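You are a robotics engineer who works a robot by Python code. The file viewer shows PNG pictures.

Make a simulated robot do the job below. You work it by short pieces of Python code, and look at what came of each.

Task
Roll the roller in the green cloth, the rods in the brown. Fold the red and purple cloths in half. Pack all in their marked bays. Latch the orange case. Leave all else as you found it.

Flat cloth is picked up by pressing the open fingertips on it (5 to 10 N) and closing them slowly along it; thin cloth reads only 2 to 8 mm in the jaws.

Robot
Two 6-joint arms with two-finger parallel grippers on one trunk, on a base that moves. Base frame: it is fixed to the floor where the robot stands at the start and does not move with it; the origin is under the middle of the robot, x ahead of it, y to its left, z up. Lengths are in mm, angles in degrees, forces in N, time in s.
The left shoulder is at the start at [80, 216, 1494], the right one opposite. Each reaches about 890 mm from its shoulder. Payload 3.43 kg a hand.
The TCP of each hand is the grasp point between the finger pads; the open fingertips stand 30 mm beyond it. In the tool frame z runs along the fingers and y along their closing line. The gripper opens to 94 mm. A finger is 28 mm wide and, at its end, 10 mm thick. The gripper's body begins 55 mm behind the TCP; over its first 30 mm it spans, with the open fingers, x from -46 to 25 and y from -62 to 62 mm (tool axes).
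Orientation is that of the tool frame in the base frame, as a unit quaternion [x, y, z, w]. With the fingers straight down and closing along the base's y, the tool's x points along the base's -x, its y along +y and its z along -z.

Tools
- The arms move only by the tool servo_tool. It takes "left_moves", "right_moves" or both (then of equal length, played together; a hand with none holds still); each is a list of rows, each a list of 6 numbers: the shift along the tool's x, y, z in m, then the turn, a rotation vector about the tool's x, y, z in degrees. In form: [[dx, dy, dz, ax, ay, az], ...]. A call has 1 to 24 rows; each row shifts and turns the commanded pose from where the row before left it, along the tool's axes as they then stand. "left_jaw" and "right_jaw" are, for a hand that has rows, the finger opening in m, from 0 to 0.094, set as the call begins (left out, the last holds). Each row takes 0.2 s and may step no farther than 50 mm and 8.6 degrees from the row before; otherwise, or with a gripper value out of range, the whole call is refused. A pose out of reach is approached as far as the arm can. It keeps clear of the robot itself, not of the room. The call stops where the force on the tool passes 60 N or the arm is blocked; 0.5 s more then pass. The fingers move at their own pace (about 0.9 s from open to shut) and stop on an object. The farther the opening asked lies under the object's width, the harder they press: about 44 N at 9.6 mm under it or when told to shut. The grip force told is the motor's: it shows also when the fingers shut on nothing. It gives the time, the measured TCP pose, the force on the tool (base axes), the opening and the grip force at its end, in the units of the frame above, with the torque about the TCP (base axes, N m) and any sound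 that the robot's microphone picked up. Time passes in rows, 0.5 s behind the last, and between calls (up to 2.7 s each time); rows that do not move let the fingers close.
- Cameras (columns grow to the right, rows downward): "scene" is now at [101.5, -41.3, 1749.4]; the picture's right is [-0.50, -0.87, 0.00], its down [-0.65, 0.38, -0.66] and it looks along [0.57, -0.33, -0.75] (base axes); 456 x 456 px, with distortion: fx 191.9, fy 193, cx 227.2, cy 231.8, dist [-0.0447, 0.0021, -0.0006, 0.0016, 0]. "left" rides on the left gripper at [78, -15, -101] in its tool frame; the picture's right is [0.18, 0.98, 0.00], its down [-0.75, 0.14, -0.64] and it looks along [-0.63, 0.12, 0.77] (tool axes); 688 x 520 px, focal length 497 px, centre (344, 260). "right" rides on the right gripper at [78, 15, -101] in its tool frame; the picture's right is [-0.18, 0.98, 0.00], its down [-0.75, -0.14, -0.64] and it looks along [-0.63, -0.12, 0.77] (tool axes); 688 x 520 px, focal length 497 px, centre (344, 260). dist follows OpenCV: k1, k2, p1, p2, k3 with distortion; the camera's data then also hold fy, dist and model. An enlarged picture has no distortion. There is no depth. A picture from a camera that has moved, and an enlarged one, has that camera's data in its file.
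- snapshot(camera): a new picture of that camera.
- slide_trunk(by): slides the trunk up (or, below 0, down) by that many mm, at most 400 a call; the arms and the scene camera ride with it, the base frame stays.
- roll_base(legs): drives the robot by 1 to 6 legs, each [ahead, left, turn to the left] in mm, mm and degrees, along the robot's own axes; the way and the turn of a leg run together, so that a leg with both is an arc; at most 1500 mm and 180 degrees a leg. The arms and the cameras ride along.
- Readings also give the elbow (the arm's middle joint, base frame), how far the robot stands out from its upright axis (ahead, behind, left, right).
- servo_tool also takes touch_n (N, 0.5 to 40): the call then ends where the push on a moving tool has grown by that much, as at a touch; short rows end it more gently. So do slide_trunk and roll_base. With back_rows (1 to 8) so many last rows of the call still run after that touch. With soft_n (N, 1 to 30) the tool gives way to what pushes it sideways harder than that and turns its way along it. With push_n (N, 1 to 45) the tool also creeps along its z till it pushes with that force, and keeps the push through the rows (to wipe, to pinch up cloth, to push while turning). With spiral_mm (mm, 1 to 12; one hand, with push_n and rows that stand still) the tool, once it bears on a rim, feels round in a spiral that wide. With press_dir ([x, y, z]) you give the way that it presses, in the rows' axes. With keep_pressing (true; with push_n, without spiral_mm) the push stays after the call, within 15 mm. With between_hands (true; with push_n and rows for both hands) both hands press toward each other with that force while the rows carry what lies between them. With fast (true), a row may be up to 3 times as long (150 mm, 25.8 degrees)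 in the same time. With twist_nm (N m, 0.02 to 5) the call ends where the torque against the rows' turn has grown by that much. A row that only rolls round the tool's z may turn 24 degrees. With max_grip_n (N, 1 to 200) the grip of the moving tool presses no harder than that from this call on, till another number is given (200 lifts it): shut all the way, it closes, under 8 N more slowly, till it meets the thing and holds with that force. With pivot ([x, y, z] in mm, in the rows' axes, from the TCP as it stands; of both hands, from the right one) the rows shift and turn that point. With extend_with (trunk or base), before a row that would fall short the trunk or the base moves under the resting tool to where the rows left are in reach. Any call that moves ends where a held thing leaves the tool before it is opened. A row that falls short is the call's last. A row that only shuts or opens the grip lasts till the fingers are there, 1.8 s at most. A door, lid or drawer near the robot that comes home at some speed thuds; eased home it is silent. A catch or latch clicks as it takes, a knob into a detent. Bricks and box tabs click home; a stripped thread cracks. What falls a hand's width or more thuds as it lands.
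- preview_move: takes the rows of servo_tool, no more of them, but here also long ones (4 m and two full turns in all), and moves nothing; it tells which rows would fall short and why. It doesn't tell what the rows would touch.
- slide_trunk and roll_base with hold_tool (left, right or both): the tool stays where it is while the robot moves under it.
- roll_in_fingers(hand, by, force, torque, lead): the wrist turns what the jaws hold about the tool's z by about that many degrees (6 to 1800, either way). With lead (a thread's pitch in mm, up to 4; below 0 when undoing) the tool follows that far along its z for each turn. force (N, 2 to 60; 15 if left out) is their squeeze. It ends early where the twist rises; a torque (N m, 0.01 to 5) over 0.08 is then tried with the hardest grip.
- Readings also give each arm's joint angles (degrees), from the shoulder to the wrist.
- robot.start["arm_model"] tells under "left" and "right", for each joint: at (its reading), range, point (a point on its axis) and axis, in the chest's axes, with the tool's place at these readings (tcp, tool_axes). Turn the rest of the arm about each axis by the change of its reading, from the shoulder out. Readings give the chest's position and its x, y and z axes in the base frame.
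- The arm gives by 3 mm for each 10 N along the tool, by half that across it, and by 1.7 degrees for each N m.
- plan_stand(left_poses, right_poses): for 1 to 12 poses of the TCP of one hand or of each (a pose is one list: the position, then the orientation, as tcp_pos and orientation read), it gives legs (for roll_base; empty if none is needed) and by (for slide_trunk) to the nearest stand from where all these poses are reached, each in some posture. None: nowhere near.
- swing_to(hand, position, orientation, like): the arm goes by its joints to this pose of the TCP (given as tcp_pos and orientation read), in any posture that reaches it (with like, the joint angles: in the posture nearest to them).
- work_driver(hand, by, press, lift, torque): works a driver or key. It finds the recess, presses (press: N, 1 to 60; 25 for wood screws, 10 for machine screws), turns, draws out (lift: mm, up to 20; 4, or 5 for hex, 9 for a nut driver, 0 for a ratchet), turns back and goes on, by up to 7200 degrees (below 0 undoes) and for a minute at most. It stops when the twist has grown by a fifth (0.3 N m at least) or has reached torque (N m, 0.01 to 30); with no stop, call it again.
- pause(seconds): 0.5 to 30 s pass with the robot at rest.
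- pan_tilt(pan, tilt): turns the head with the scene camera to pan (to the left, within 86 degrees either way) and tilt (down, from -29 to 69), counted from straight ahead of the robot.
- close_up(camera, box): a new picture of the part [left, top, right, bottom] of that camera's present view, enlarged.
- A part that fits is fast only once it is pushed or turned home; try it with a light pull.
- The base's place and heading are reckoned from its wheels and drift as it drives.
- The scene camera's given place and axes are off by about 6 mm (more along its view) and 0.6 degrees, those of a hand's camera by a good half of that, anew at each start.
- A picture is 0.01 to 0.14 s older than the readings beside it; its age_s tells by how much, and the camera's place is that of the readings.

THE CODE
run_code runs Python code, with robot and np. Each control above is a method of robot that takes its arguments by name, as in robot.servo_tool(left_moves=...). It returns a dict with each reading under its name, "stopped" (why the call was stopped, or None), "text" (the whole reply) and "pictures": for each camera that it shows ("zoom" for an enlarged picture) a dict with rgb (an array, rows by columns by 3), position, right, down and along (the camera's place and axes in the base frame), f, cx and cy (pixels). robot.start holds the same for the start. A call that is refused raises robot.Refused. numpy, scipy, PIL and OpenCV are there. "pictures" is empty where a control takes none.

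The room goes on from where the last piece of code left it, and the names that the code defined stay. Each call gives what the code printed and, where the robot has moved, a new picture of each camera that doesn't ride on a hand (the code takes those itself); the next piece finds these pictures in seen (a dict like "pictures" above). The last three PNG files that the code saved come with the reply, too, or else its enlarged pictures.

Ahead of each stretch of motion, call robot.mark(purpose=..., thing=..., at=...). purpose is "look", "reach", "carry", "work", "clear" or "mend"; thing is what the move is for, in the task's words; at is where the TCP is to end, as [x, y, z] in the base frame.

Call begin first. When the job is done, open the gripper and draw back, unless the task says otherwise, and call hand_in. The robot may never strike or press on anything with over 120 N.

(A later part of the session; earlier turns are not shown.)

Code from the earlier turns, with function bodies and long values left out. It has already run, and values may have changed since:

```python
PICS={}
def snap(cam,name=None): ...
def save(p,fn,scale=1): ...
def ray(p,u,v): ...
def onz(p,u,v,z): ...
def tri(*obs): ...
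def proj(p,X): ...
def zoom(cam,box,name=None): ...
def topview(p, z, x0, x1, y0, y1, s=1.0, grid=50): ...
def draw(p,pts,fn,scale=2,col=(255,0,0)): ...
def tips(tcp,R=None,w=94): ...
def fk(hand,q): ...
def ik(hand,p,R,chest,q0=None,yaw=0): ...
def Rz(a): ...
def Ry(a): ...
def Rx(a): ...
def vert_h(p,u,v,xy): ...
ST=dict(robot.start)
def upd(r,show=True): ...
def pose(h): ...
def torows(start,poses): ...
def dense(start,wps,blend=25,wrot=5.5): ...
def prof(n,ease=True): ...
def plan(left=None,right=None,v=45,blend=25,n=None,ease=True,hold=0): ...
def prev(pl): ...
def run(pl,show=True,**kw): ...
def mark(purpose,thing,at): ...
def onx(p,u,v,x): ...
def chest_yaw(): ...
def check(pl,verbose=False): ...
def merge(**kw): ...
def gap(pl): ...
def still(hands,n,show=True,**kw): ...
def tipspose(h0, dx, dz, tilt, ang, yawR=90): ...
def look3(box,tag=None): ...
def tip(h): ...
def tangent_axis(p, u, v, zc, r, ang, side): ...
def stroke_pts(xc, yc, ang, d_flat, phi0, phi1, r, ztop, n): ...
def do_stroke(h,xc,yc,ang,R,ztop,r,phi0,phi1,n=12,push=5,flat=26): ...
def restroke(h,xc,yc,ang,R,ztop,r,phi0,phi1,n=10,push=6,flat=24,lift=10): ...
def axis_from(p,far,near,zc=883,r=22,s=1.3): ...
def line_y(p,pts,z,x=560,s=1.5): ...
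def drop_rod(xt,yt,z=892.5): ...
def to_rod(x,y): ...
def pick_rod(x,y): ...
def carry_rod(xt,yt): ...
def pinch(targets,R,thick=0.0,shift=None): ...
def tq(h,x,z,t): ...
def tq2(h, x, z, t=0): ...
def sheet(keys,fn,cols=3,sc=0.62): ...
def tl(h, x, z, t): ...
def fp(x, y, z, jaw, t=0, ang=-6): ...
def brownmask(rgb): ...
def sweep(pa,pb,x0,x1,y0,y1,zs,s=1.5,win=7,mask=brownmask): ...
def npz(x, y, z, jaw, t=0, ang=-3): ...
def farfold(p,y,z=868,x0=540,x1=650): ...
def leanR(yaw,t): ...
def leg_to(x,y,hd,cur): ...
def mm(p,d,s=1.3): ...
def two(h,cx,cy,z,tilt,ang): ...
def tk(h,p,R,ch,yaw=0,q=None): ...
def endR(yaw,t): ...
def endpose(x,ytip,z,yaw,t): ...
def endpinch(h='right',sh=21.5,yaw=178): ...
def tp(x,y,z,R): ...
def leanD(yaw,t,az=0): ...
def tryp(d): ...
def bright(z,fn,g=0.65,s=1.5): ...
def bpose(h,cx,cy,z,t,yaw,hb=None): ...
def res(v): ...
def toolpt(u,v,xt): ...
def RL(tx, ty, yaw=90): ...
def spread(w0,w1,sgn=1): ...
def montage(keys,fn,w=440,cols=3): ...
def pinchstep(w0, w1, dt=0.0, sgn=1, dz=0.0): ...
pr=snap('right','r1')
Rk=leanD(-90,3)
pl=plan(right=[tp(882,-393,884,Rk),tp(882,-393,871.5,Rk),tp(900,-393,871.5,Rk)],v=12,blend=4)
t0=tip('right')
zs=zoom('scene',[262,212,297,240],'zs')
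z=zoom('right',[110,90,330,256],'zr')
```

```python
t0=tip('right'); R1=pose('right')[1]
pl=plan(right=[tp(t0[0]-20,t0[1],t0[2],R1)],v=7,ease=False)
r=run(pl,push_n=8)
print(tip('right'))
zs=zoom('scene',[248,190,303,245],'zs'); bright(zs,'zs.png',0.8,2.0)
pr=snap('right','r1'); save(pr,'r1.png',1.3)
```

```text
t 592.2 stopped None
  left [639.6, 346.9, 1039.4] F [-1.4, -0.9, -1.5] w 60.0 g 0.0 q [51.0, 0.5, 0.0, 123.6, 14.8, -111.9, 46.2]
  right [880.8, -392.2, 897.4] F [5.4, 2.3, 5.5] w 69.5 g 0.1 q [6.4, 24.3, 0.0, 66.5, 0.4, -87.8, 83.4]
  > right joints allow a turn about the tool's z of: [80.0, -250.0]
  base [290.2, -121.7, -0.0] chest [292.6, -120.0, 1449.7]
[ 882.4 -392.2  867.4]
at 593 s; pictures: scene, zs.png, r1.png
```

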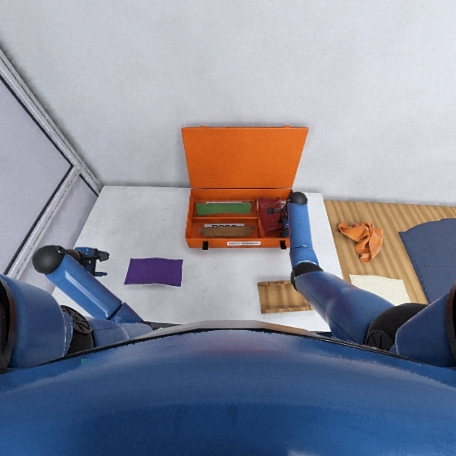

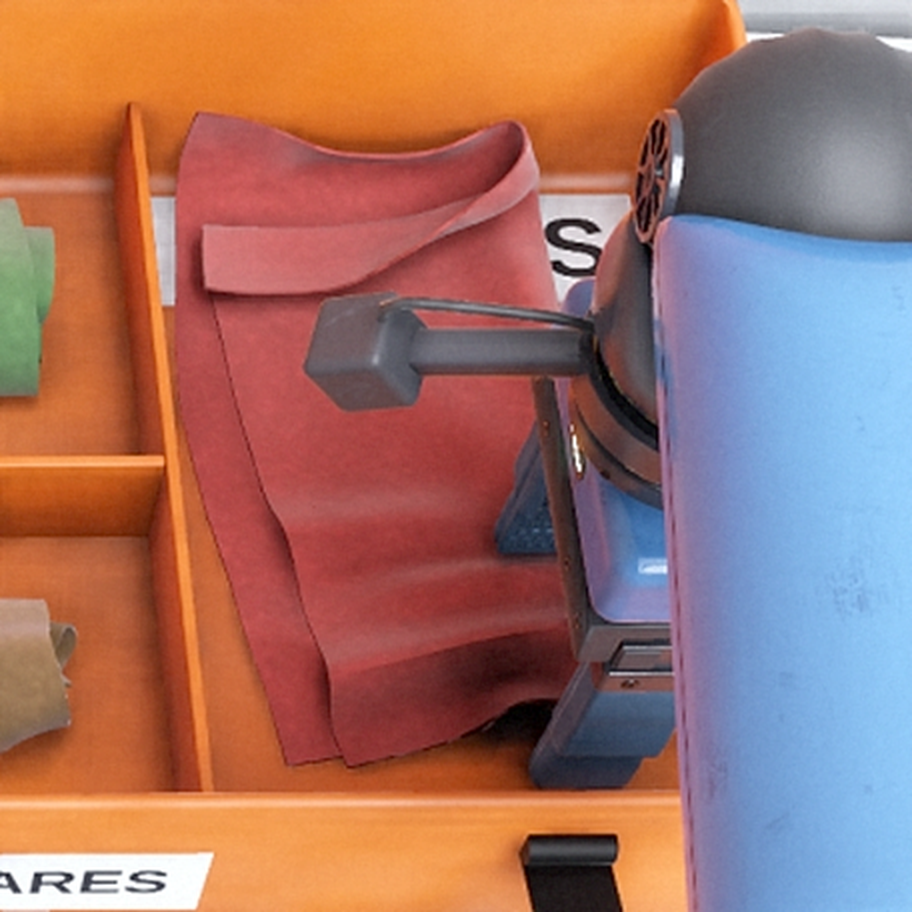

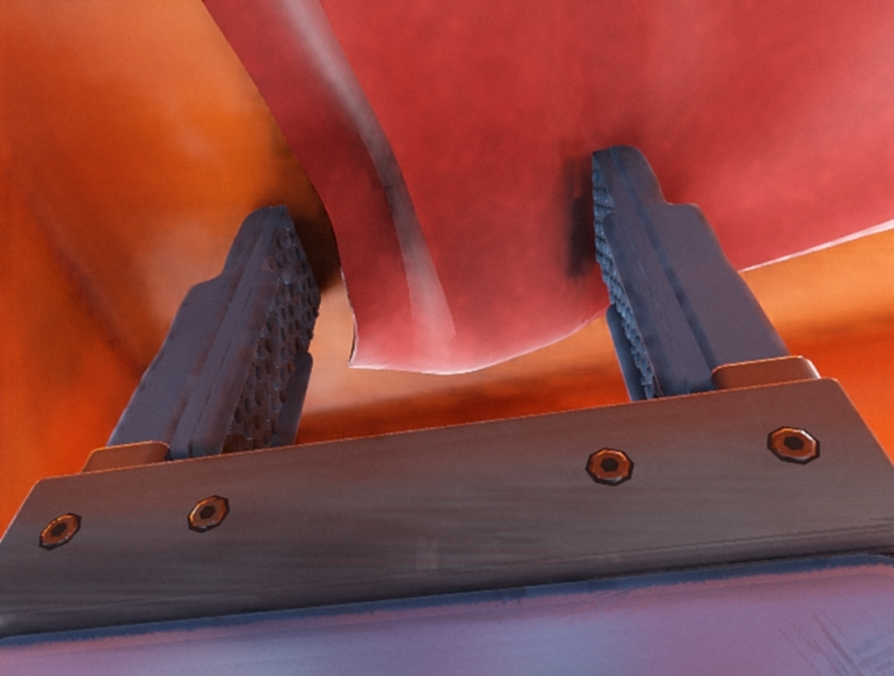

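```python
print(mm(PICS['zs'],{'low near':(287,765,866),'up near':(352,768,867),'up edge':(332,730,868),'up edge2':(328,665,876)},s=2))
t0=tip('right')
Rk=RL(5,-1,-90); print(Rk[:,2].round(3).tolist())
mark('mend','red cloth',list(tp(855,-297,869,Rk)[0]))
pl=plan(right=[tp(t0[0],t0[1]+2,898,leanD(-90,4)),tp(897,-320,903,Rk),tp(899,-304,893,Rk),tp(899,-304,876,Rk)],v=28,blend=10)
prev(pl)
r=run(pl)
zs=zoom('scene',[248,190,303,245],'zs'); bright(zs,'zs.png',0.8,2.0)
pr=snap('right','r1'); save(pr,'r1.png',1.3)
```

```text
{'low near': [842.2, -307.6, 866.0], 'up near': [840.6, -326.6, 867.0], 'up edge': [853.0, -321.8, 868.0], 'up edge2': [870.8, -321.1, 876.0]}
[0.087, 0.017, -0.996]
every row is in reach
t 594.3 stopped None
  left [639.7, 346.4, 1039.7] F [-0.6, -0.6, -2.1] w 60.0 g 0.1 q [51.0, 0.5, 0.0, 123.6, 14.8, -111.9, 46.2]
  right [895.1, -304.8, 902.8] F [-0.5, 1.5, 1.6] w 70.0 g 0.1 q [-3.3, 25.3, 0.0, 65.9, 0.6, -86.3, 93.2]
  > right joints allow a turn about the tool's z of: [70.0, -260.0]
  base [290.1, -121.8, -0.1] chest [292.6, -120.6, 1449.7]
at 594 s; pictures: scene, zs.png, r1.png
```

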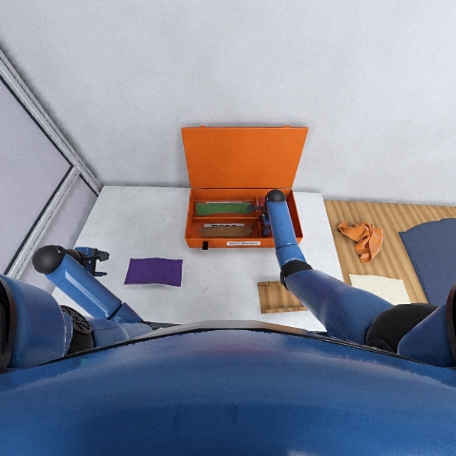

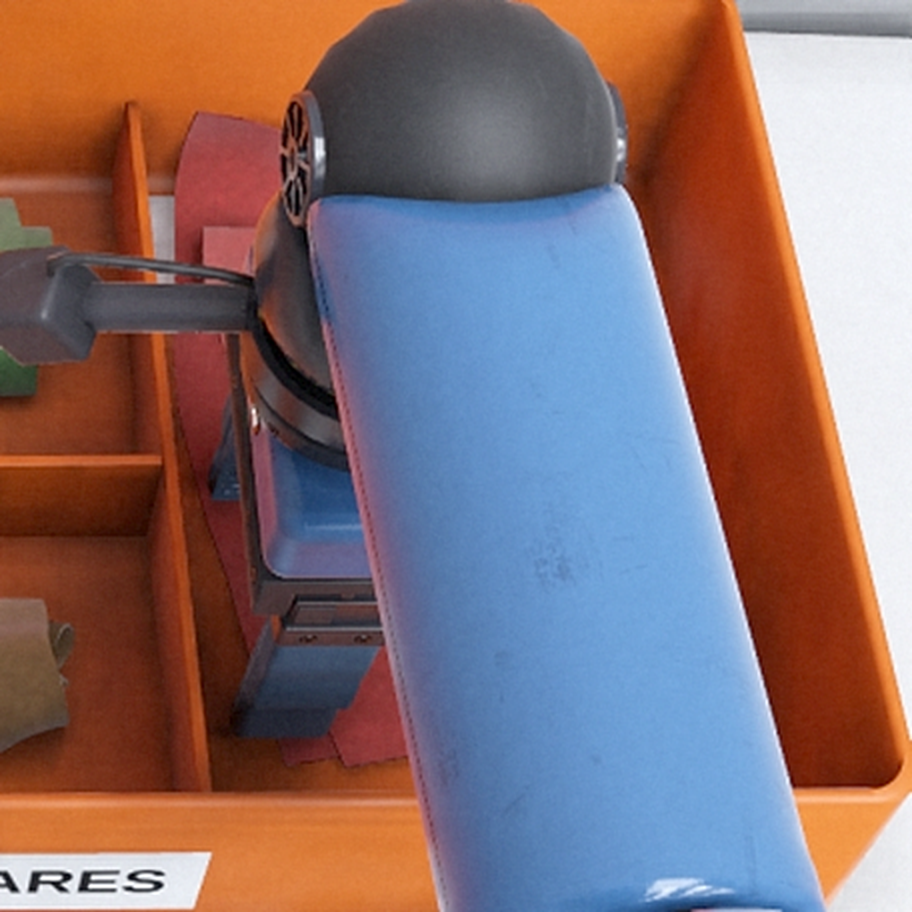

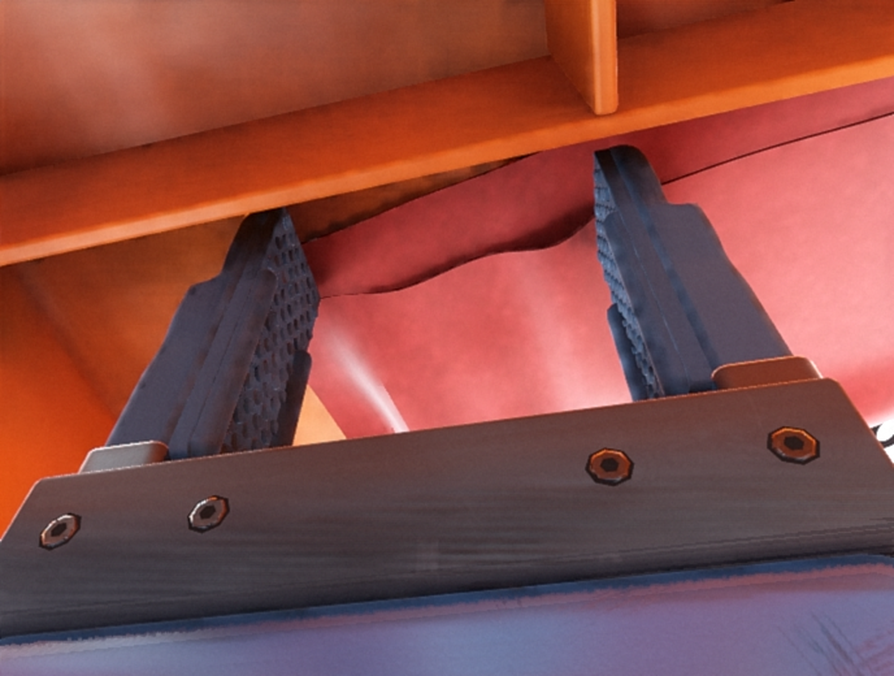

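```python
t0=tip('right'); R1=pose('right')[1]
pl=plan(right=[tp(t0[0]+1.5,t0[1]+2.5,t0[2]-1.5,R1)],n=1,ease=False)
r=run(pl,False)
r=still(['right'],3,push_n=8)
t0=tip('right'); print(t0)
pl=plan(right=[tp(t0[0]-44,t0[1]+6,t0[2],R1)],v=9,ease=False)
r=run(pl,push_n=8)
print(tip('right'))
zs=zoom('scene',[248,190,303,245],'zs'); bright(zs,'zs.png',0.8,2.0)
pr=snap('right','r1'); save(pr,'r1.png',1.3)
```

```text
t 595.7 stopped None
  left [639.3, 346.6, 1039.8] F [-0.6, -0.6, -2.0] w 60.0 g 0.1 q [51.0, 0.5, 0.0, 123.6, 14.8, -111.9, 46.2]
  right [896.6, -302.6, 898.9] F [-0.1, 1.1, 4.4] w 70.0 g 0.0 q [-3.5, 25.8, 0.0, 64.3, 0.6, -85.3, 93.4]
  > right joints allow a turn about the tool's z of: [70.0, -260.0]
  base [290.1, -121.8, -0.1] chest [292.0, -120.3, 1449.8]
[ 899.1 -302.2  869. ]
t 597.1 stopped None
  left [639.4, 346.8, 1039.5] F [-0.6, -0.5, -2.2] w 60.0 g 0.1 q [51.0, 0.5, 0.0, 123.6, 14.8, -111.9, 46.1]
  right [856.4, -296.1, 900.3] F [6.6, 0.0, 11.0] w 69.1 g 0.0 q [-4.6, 18.2, 0.0, 76.2, 0.2, -89.3, 94.4]
  > right joints allow a turn about the tool's z of: [70.0, -260.0]
  base [290.1, -121.8, -0.0] chest [292.2, -120.1, 1449.7]
[ 859.1 -295.8  870.4]
at 597 s; pictures: scene, zs.png, r1.png
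```

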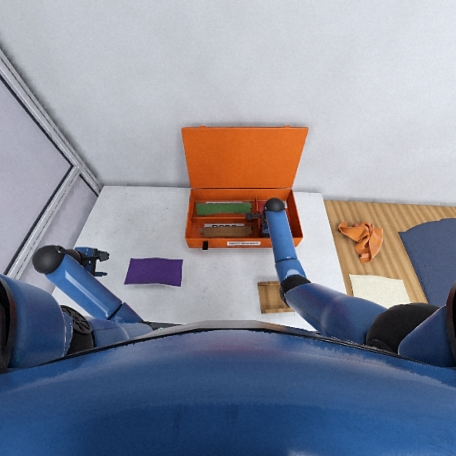

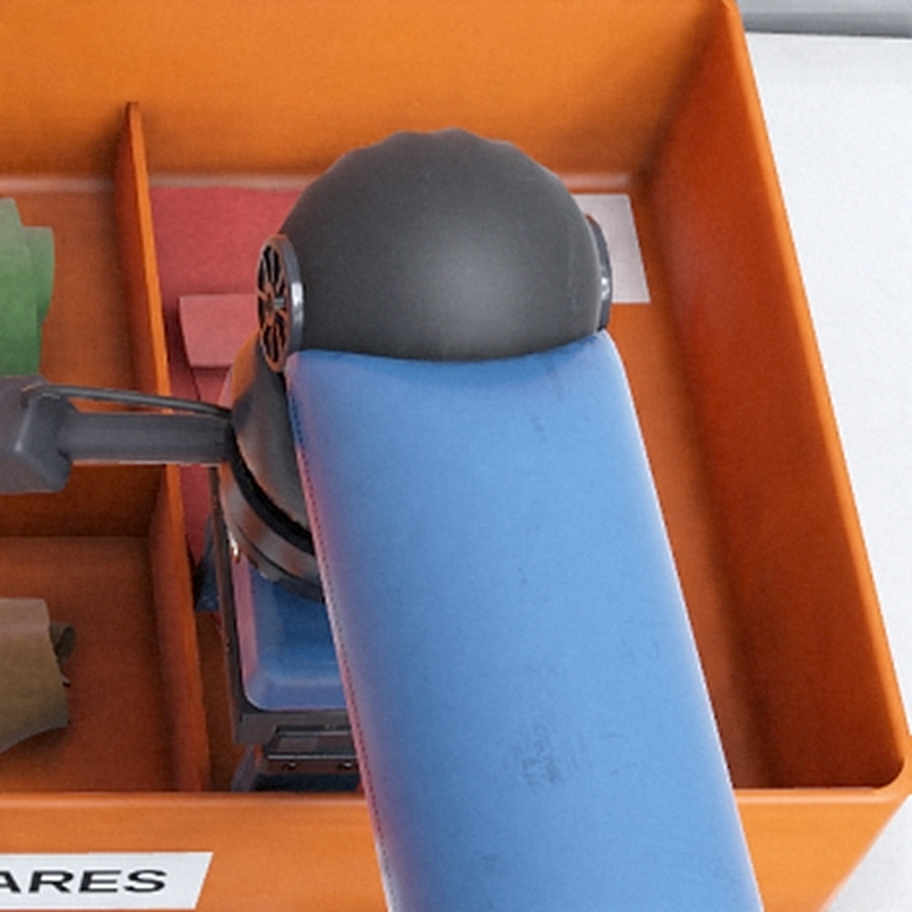

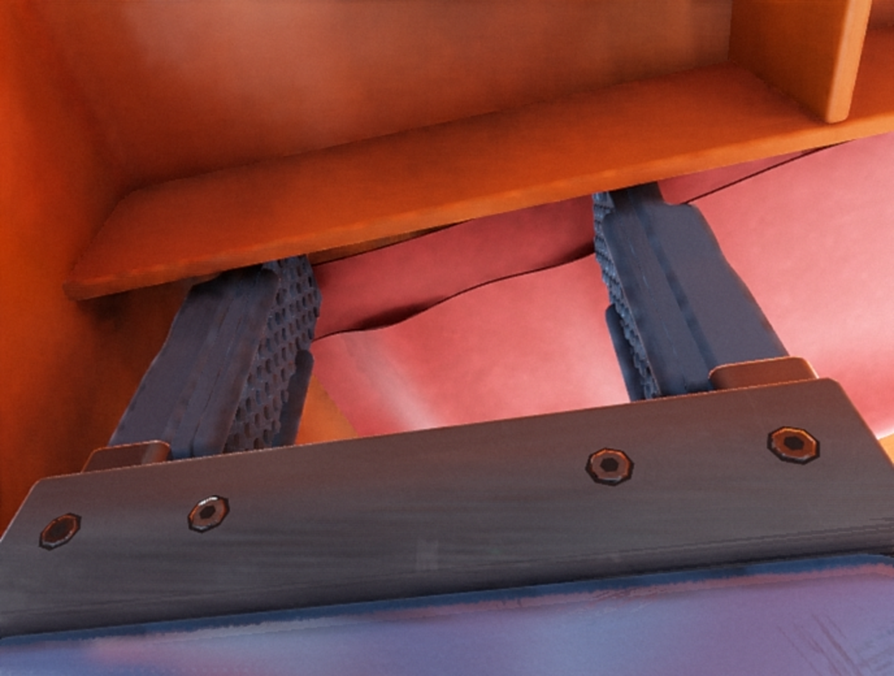

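```python
t0=tip('right'); R1=pose('right')[1]
mark('mend','red cloth',list(tp(990,-330,900,leanD(-90,14))[0]))
pl=plan(right=[tp(t0[0]+3,t0[1]-4,900,R1),tp(930,-322,918,leanD(-90,10)),tp(984,-330,915,leanD(-90,14))],v=35,blend=14)
prev(pl)
r=run(pl,right_jaw=0.056)
zs=zoom('scene',[248,190,303,245],'zs'); bright(zs,'zs.png',0.8,2.0)
pr=snap('right','r1'); save(pr,'r1.png',1.3)
```

```text
every row is in reach
t 598.8 stopped None
  left [640.0, 346.6, 1039.5] F [-0.5, -1.0, -2.2] w 60.0 g 0.1 q [51.0, 0.5, 0.0, 123.6, 14.8, -111.9, 46.2]
  right [973.0, -331.2, 938.6] F [-1.2, 1.7, 2.1] w 55.9 g 0.1 q [-0.4, 34.2, 0.0, 56.7, 0.5, -77.2, 90.8]
  > right joints allow a turn about the tool's z of: [80.0, -260.0]
  base [290.1, -121.8, -0.1] chest [293.1, -120.3, 1449.7]
at 599 s; pictures: scene, zs.png, r1.png
```

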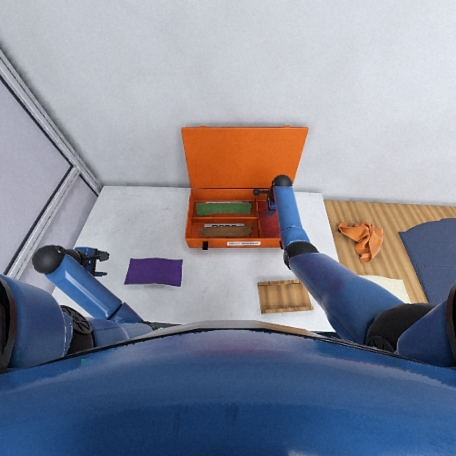

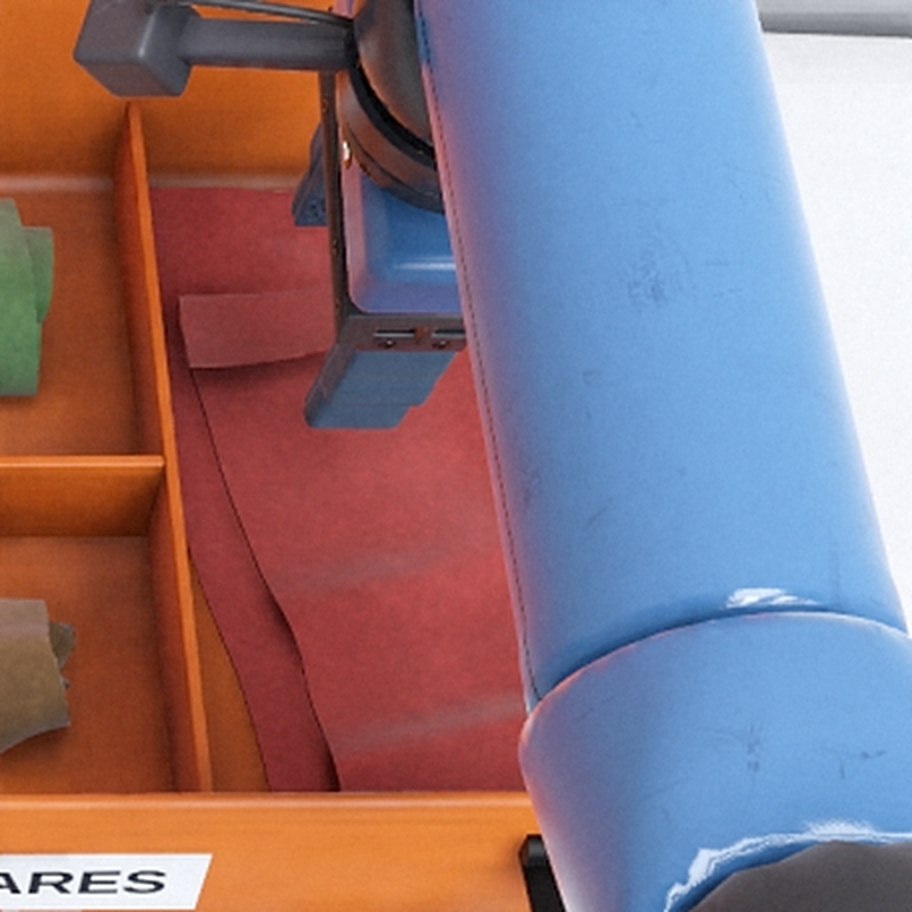

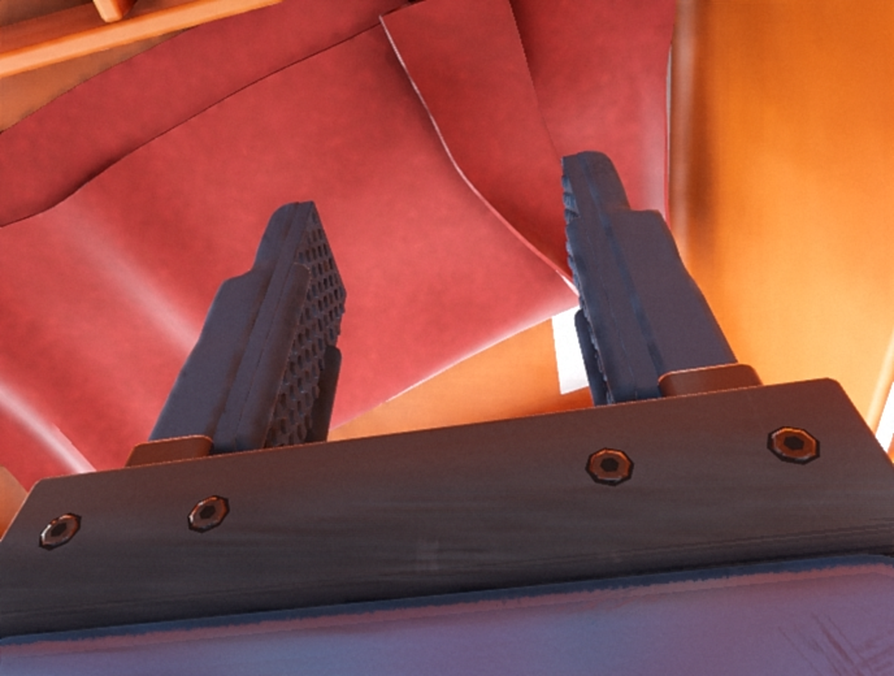

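```python
a=PICS['r1']; s=PICS['zs']
print(mm(a,{'fold a':(512,5,868),'fold b':(560,165,868),'low hem':(672,30,866),'low hem2':(665,180,866),'corner z875':(380,17,875),'corner z885':(380,17,885),'hem z880':(455,165,880),'hem z890':(455,165,890)},s=1.3))
print(mm(s,{'fold a':(179,296,868),'corner z875':(190,368,875),'corner z885':(190,368,885),'low hem':(200,187,866)},s=2))
print(tri((a,380/1.3,17/1.3),(s,190/2,368/2)))
```

```text
{'fold a': [1014.3, -297.3, 868.0], 'fold b': [1023.0, -343.8, 868.0], 'low hem': [1059.3, -315.0, 866.0], 'low hem2': [1058.0, -360.3, 866.0], 'corner z875': [980.2, -290.4, 875.0], 'corner z885': [979.2, -288.4, 885.0], 'hem z880': [989.9, -329.0, 880.0], 'hem z890': [988.3, -324.5, 890.0]}
{'fold a': [1014.5, -289.9, 868.0], 'corner z875': [980.8, -289.6, 875.0], 'corner z885': [973.6, -287.5, 885.0], 'low hem': [1061.1, -301.1, 866.0]}
(array([ 980.1, -289.8,  876.1]), [0.4, 0.4])
at 599 s; pictures: none, as the robot has not moved
```

```python
mark('mend','red cloth',list(tp(1036,-324,874,leanD(-90,25))[0]))
W=[tp(962,-325,895,leanD(-90,15)),tp(962,-324,873,leanD(-90,16)),tp(977,-324,872,leanD(-90,17))]
W2=[tp(995,-324,884,leanD(-90,19)),tp(1013,-324,887,leanD(-90,22)),tp(1030,-324,880,leanD(-90,25)),tp(1036,-324,875,leanD(-90,26))]
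prev(plan(right=W+W2,v=14,blend=4))
pl=plan(right=W[:1],n=4)
r=run(pl,False,right_jaw=0.0)
pl=plan(right=W[1:]+W2,v=11,blend=5)
r=run(pl)
zs=zoom('scene',[248,190,303,245],'zs'); bright(zs,'zs.png',0.8,2.0)
pr=snap('right','r1'); save(pr,'r1.png',1.3)
```

```text
every row is in reach
t 602.9 stopped None
  left [639.6, 346.6, 1039.6] F [-0.3, -1.1, -2.4] w 60.0 g 0.1 q [51.0, 0.5, 0.0, 123.6, 14.8, -111.9, 46.2]
  right [1022.4, -323.6, 902.8] F [-1.8, 1.2, 3.4] w 0.1 g 0.2 q [-1.3, 39.5, 0.0, 37.7, -0.6, -51.3, 91.6]
  > right joints allow a turn about the tool's z of: [80.0, -260.0]
  base [290.1, -121.8, -0.1] chest [292.5, -120.3, 1449.7]
at 603 s; pictures: scene, zs.png, r1.png
```

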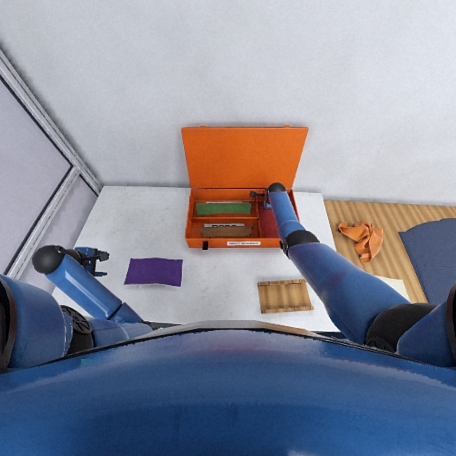

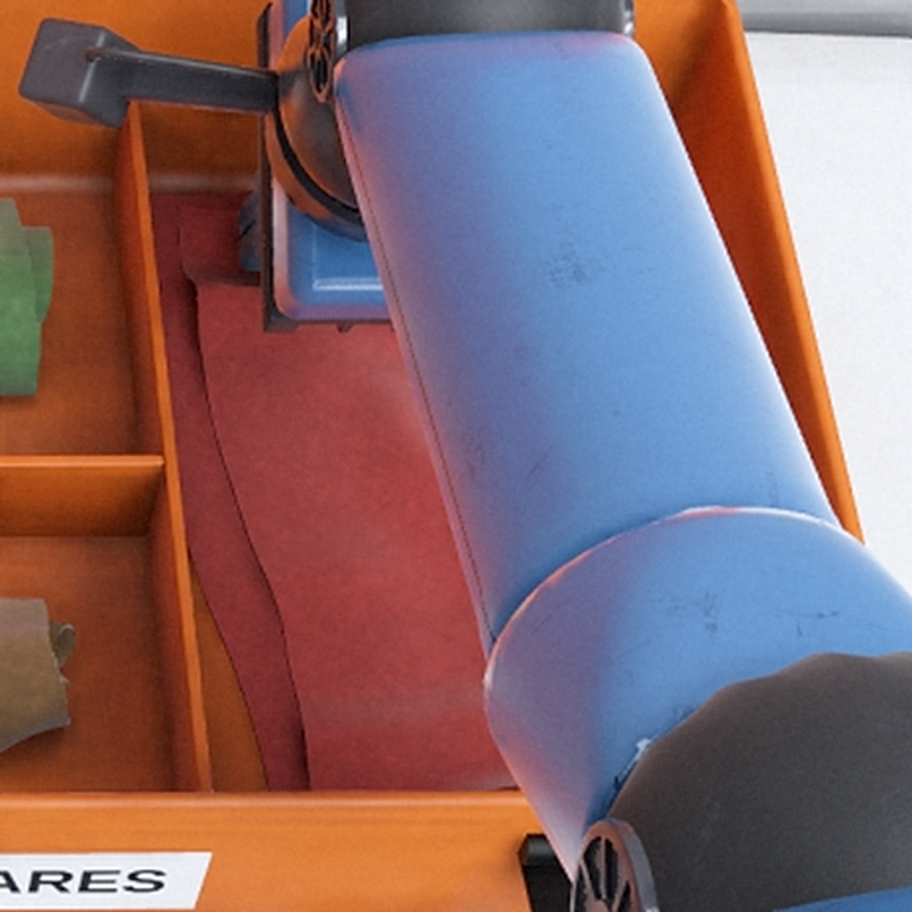

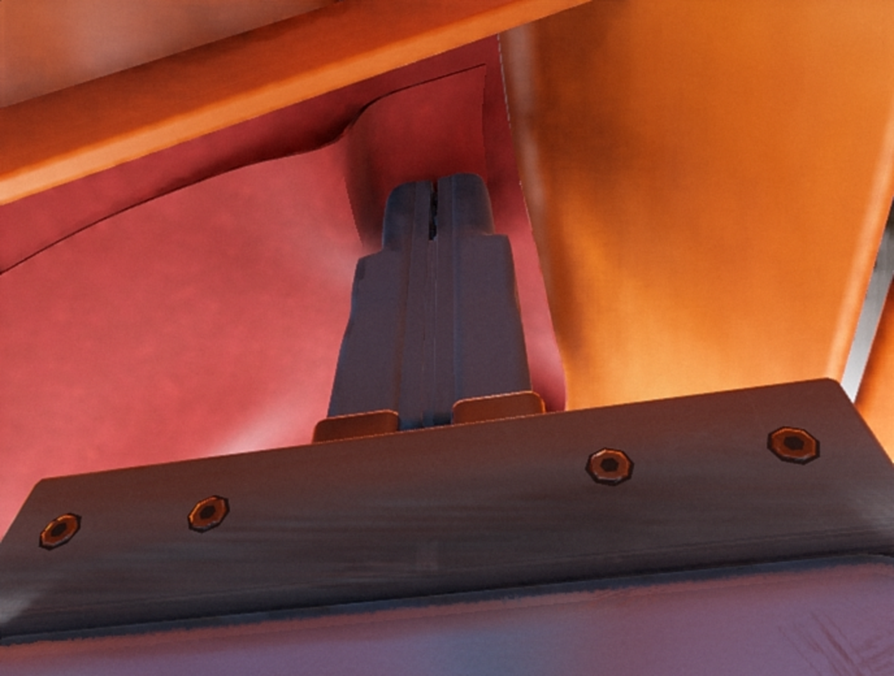

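```python
zs=zoom('scene',[118,245,190,300],'zp'); 
print(mm(zs,{},s=2)) if False else None
t0=tip('right'); R1=pose('right')[1]
mark('reach','purple cloth',list(tp(665,108,862,leanD(0,0))[0]))
W=[tp(t0[0]-14,t0[1],925,R1),tp(950,-280,1000,leanD(-80,16,10)),tp(790,-80,1005,leanD(-40,12,25)),tp(690,70,975,leanD(-8,4,45)),tp(667,100,915,leanD(0,0))]
pl=plan(right=W,v=48,blend=40)
print(check(pl), gap(pl)); prev(pl)
```

```text
right rows 16 ik worst 0.0 elbow min z 1116 end q [-56.  29.   0.  68.   0. -97.  56.]
Traceback (most recent call last):
  File "code297", line 7, in <module>
    print(check(pl), gap(pl)); prev(pl)
                     ~~~^^^^
  File "code20", line 12, in gap
    for (pL,RL),(pR,RR) in zip(pl['left'],pl['right']):
                               ~~^^^^^^^^
KeyError: 'left'
at 603 s; pictures: 1126_zoom.png
```

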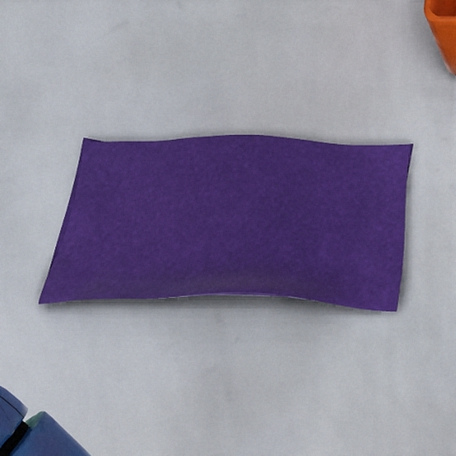

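```python
print(mm(PICS['zp'],{'far right':(413,144,862),'near right':(397,311,863),'mid right':(406,225,862),'far left':(83,138,862),'near left':(39,303,863)},s=1))
prev(pl)
r=run(pl,right_jaw=0.056)
zs=zoom('scene',[248,190,303,245],'zs'); bright(zs,'zs.png',0.8,2.0)
pr=snap('right','r1'); save(pr,'r1.png',1.3)
```

```text
{'far right': [723.9, 83.1, 862.0], 'near right': [599.1, 79.8, 863.0], 'mid right': [661.2, 81.0, 862.0], 'far left': [729.0, 332.7, 862.0], 'near left': [604.9, 331.4, 863.0]}
every row is in reach
t 606.7 stopped None
  left [639.4, 346.6, 1039.6] F [-0.6, -0.3, -2.4] w 60.0 g 0.0 q [51.0, 0.5, 0.0, 123.6, 14.8, -111.9, 46.2]
  right [666.1, 99.6, 943.3] F [1.3, 1.5, 2.0] w 56.3 g 0.0 q [-56.1, 28.6, 0.0, 67.9, -0.2, -96.5, 55.9]
  > right joints allow a turn about the tool's z of: [110.0, -220.0]
  base [290.1, -121.8, -0.0] chest [292.3, -120.3, 1449.7]
at 607 s; pictures: scene, zs.png, r1.png
```

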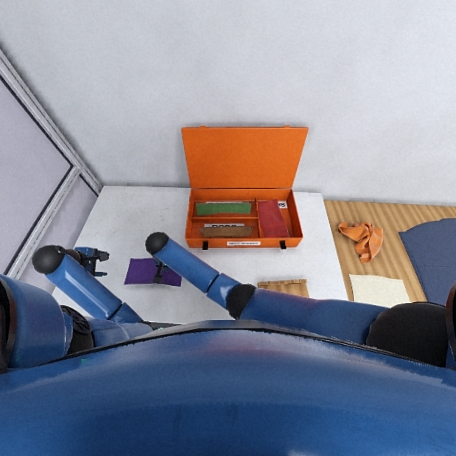

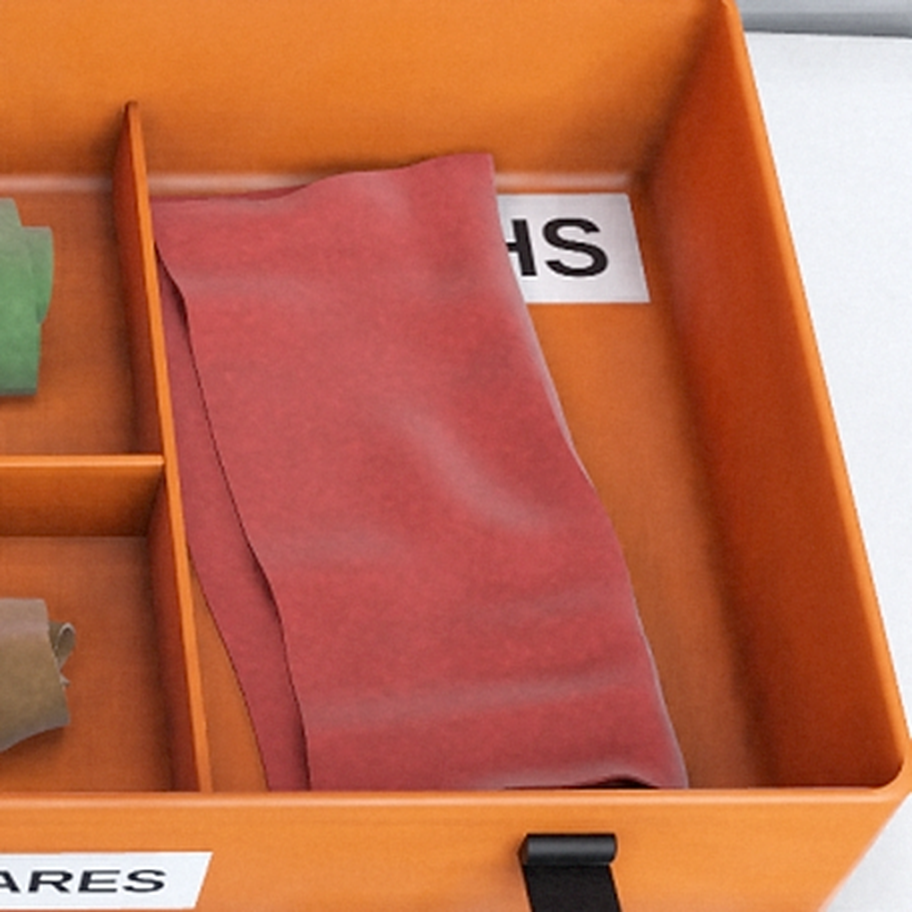

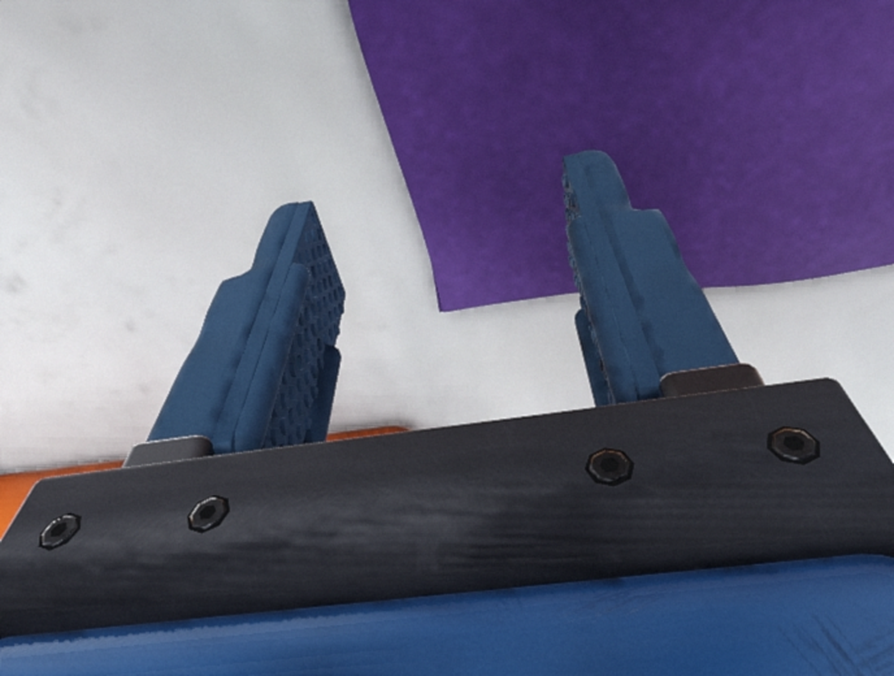

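```python
PICS['red_done']=PICS['zs']
print(mm(PICS['r1'],{'h0':(349,2,862),'h1':(375,100,862),'h2':(405,185,862),'h3':(432,270,862),'corner':(440,311,862)},s=1.3))
z=zoom('right',[200,10,420,176],'zr'); bright(z,'zr.png',0.5,1.3)
z=zoom('right',[250,120,420,248],'zr2'); bright(z,'zr2.png',0.5,1.3)
```

```text
{'h0': [623.8, 80.2, 862.0], 'h1': [649.4, 80.4, 862.0], 'h2': [676.4, 82.9, 862.0], 'h3': [708.8, 84.9, 862.0], 'corner': [726.5, 84.2, 862.0]}
at 607 s; pictures: zr.png, zr2.png
```

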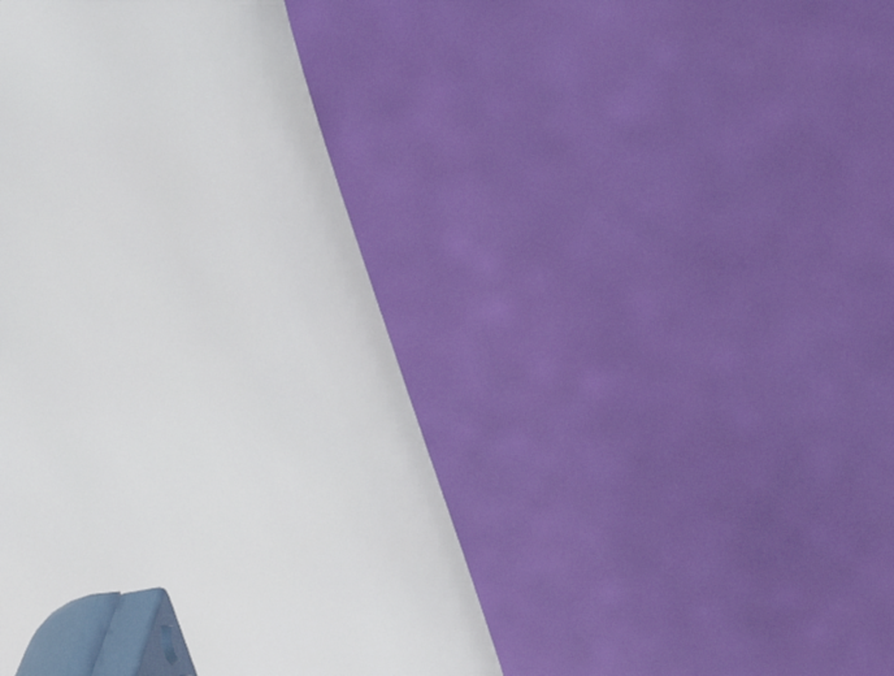

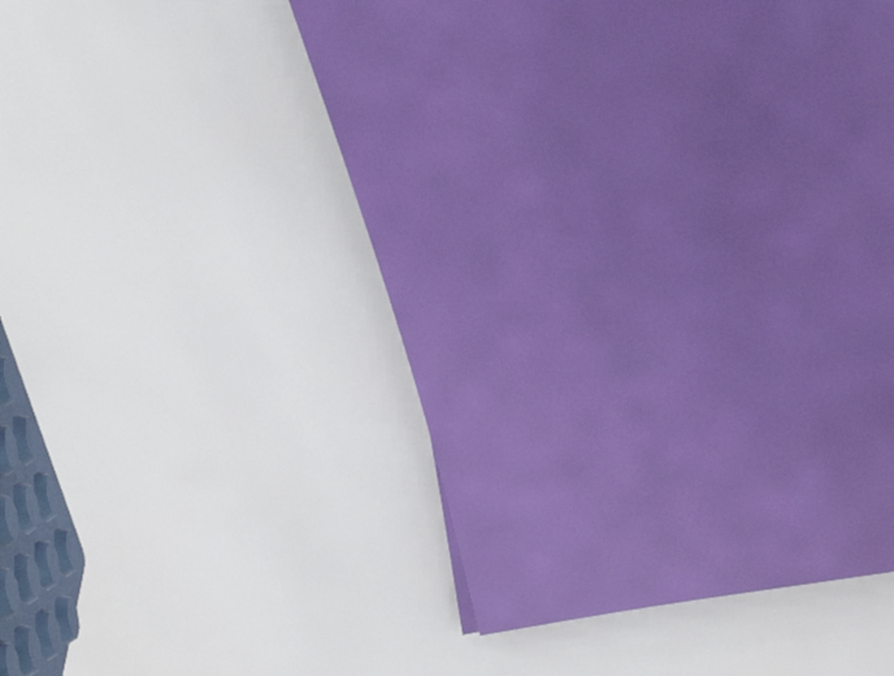

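```python
Rk=leanR(0,-1.8); print(Rk[:,2].round(3).tolist())
mark('reach','purple cloth',list(tp(666,107,862,Rk)[0]))
pl=plan(right=[tp(666,107,885,Rk),tp(666,107,865.5,Rk)],v=18,blend=8)
r=run(pl,False,right_jaw=0.060)
r=still(['right'],3,push_n=10)
print(tip('right'), ST['right_torque'])
pr=snap('right','r1'); save(pr,'r0.png',1.3)
r=pinchstep(60,44,-0.3)
print(tip('right'), ST['right_torque'])
pr=snap('right','r1'); save(pr,'r1.png',1.3)
```

```text
[-0.0, 0.031, -1.0]
t 608.5 stopped None
  left [639.3, 346.5, 1039.8] F [-0.5, -0.3, -2.4] w 60.0 g 0.1 q [51.0, 0.5, 0.0, 123.6, 14.8, -111.9, 46.2]
  right [665.8, 105.8, 891.4] F [1.1, 1.1, 5.4] w 60.2 g 0.0 q [-56.0, 29.4, 0.0, 57.2, 1.0, -84.9, 56.1]
  > right joints allow a turn about the tool's z of: [110.0, -220.0]
  base [290.1, -121.8, -0.1] chest [292.1, -120.5, 1449.8]
[665.9 106.8 861.4] [-0.34, 0.24, 0.13]
t 609.3 stopped None
  left [639.2, 346.5, 1039.7] F [-0.6, 0.1, -2.3] w 60.0 g 0.0 q [51.0, 0.5, 0.0, 123.6, 14.8, -111.9, 46.2]
  right [666.2, 114.7, 891.3] F [0.3, 0.0, 4.3] w 44.4 g 0.1 q [-56.5, 31.1, 0.0, 54.4, 1.1, -83.7, 56.5]
  > right joints allow a turn about the tool's z of: [110.0, -220.0]
  base [290.1, -121.7, -0.0] chest [292.1, -120.5, 1449.7]
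[666.2 115.7 861.3] [0.02, 0.07, 0.06]
at 609 s; pictures: scene, r0.png, r1.png
```

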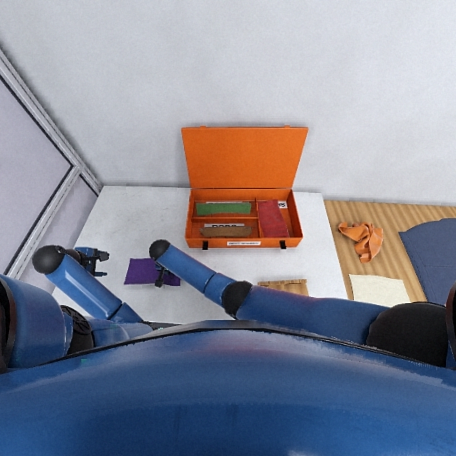

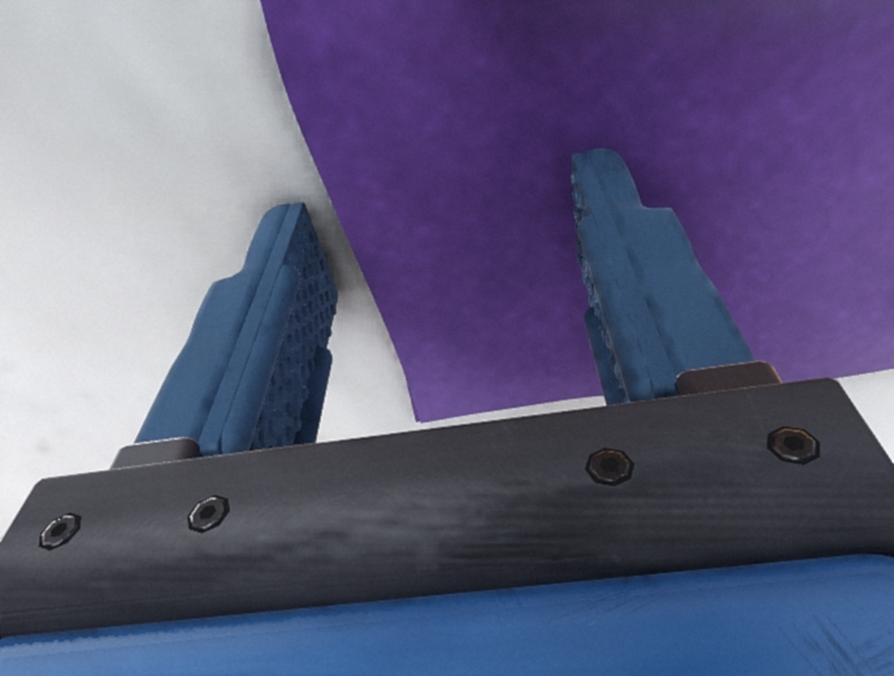

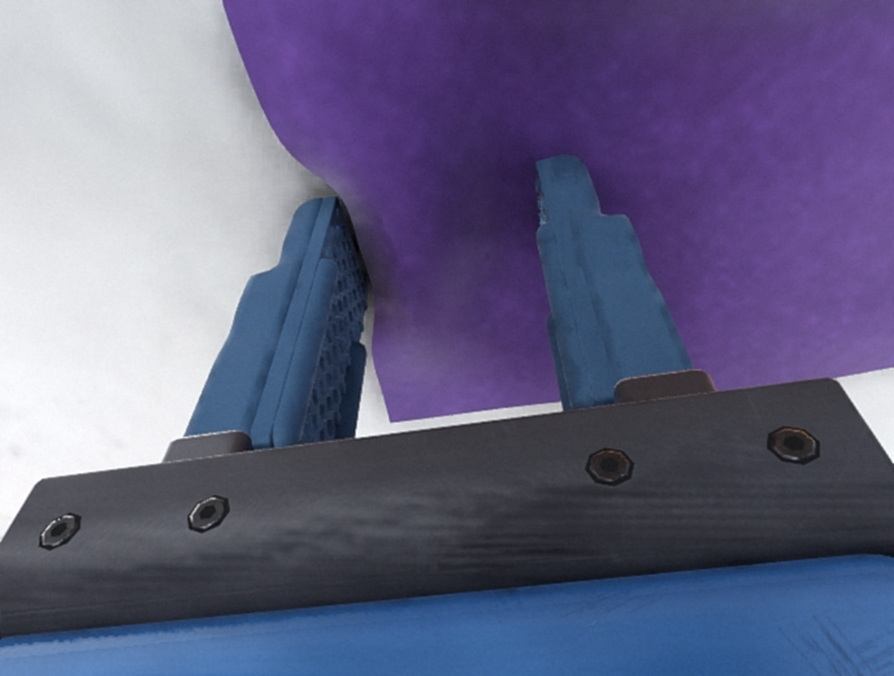

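```python
r=pinchstep(44,30,-0.5,dz=1.2)
print(tip('right'), ST['right_torque'])
pr=snap('right','r1'); bright(pr,'r0.png',0.7,1.3)
r=pinchstep(30,16,-0.7)
print(tip('right'), ST['right_torque'])
pr=snap('right','r1'); bright(pr,'r1.png',0.7,1.3)
```

```text
t 609.9 stopped None
  left [639.1, 346.1, 1040.0] F [-0.2, -0.1, -2.3] w 60.0 g 0.1 q [51.0, 0.5, 0.0, 123.6, 14.8, -111.9, 46.1]
  right [665.7, 119.4, 891.3] F [-1.4, -2.7, 7.7] w 29.9 g 1.3 q [-56.7, 31.5, 0.0, 53.6, 1.5, -82.7, 56.6]
  > right joints allow a turn about the tool's z of: [110.0, -220.0]
  base [290.1, -121.8, -0.1] chest [291.8, -121.0, 1449.8]
[665.8 120.8 861.3] [-0.11, 0.0, 0.1]
t 610.7 stopped None
  left [639.1, 346.4, 1039.9] F [-0.7, -0.2, -2.1] w 60.0 g 0.0 q [51.0, 0.5, 0.0, 123.6, 14.8, -111.9, 46.2]
  right [666.5, 127.6, 891.4] F [0.8, 0.6, 4.8] w 16.2 g 1.9 q [-57.0, 32.6, 0.0, 51.7, 1.8, -81.3, 56.7]
  > right joints allow a turn about the tool's z of: [110.0, -220.0]
  base [290.1, -121.7, -0.0] chest [291.9, -120.7, 1449.7]
[666.6 129.5 861.5] [-0.06, 0.0, 0.12]
at 611 s; pictures: scene, r0.png, r1.png
```

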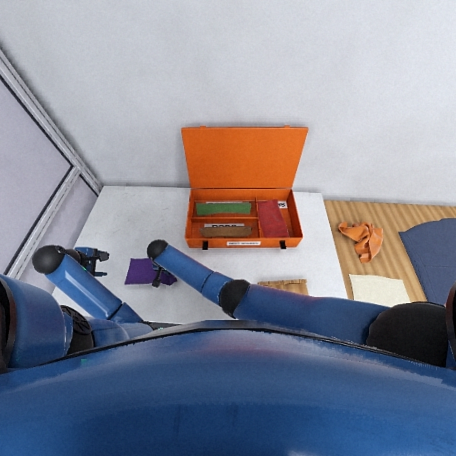

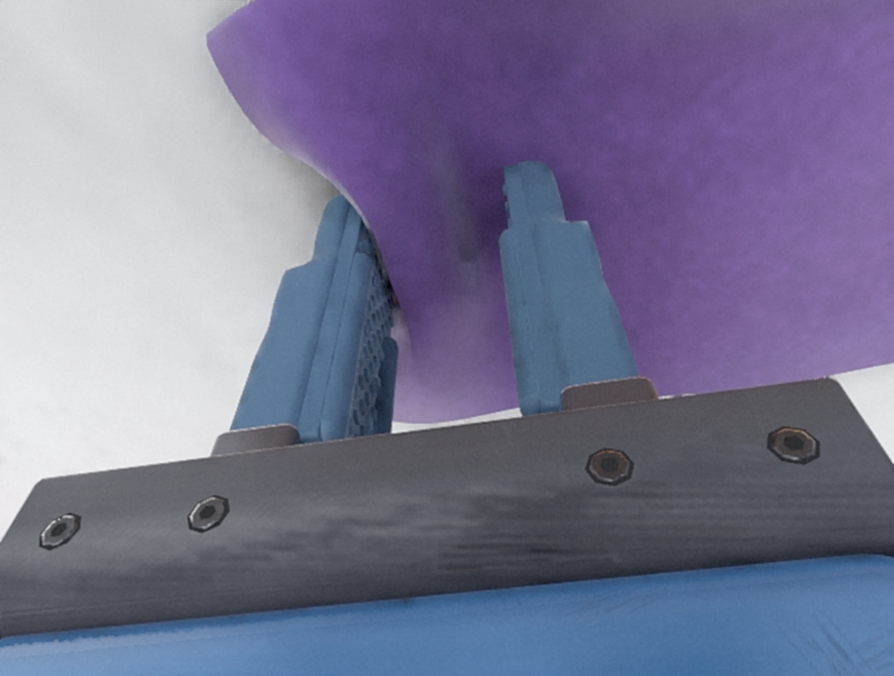

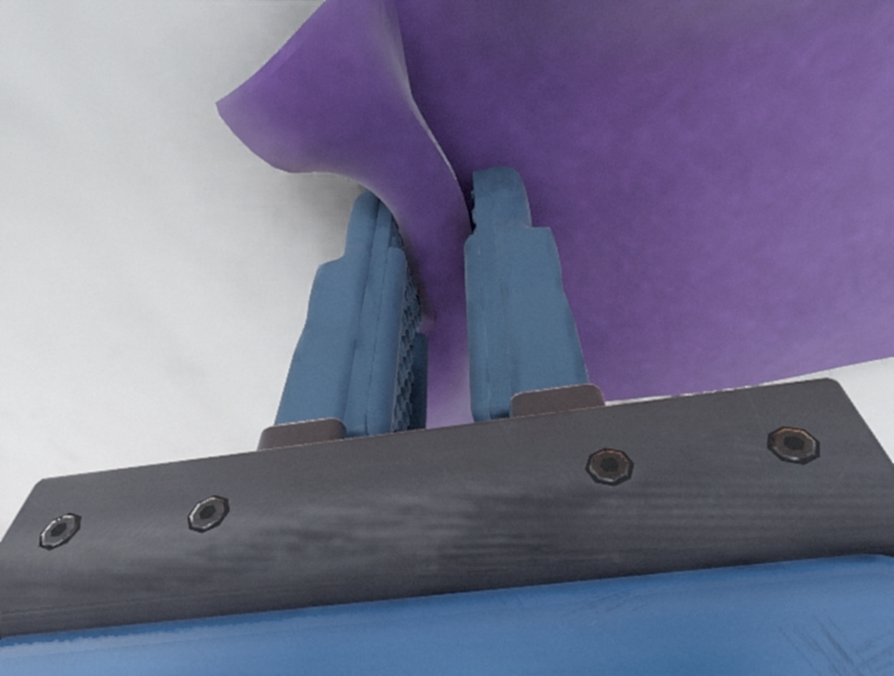

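```python
r=upd(robot.servo_tool(right_moves=[[0,0.004,0,0,0,0],[0,0,0,0,0,0],[0,0,0,0,0,0]],right_jaw=0.0,max_grip_n=16))
t0=tip('right')
mark('carry','purple cloth',list(tp(1000,-362,900,leanD(-90,12))[0]))
pl=plan(right=[tp(t0[0],t0[1]+4,t0[2]+45,leanR(0,-4))],v=16)
r=run(pl)
pr=snap('right','r1'); bright(pr,'r1.png',0.7,1.3)
zs=zoom('scene',[118,235,200,305],'zp'); bright(zs,'zs.png',0.7,2.0)
```

```text
t 611.7 stopped None
  left [639.0, 346.4, 1039.9] F [-0.7, -0.3, -2.1] w 60.0 g 0.1 q [51.0, 0.5, 0.0, 123.6, 14.8, -111.9, 46.2]
  right [666.6, 128.0, 891.5] F [-0.7, 0.2, 5.6] w 11.8 g 12.3 q [-56.9, 32.9, 0.0, 51.2, 2.0, -81.3, 56.6]
  > right hand out of reach, approached as far as the arm can: row 1 (row 1: the arm would meet the robot's body; short by 4.0 mm and 0.0 degrees)
  > right joints allow a turn about the tool's z of: [110.0, -220.0]
  base [290.1, -121.8, -0.0] chest [291.7, -120.6, 1449.7]
t 612.3 stopped None
  left [639.5, 346.9, 1039.7] F [-0.7, -0.3, -2.0] w 60.0 g 0.0 q [51.0, 0.5, 0.0, 123.6, 14.8, -111.9, 46.2]
  right [666.4, 128.4, 897.5] F [0.0, 1.3, -0.7] w 11.0 g 14.8 q [-57.0, 32.6, 0.0, 52.9, 1.9, -82.8, 56.8]
  > right hand out of reach, approached as far as the arm can: row 1 (row 1: the arm would meet the robot's body; short by 7.0 mm and 0.0 degrees)
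  > right joints allow a turn about the tool's z of: [110.0, 0.0]
  base [290.1, -121.7, -0.0] chest [292.4, -120.0, 1449.7]
at 612 s; pictures: scene, r1.png, zs.png
```

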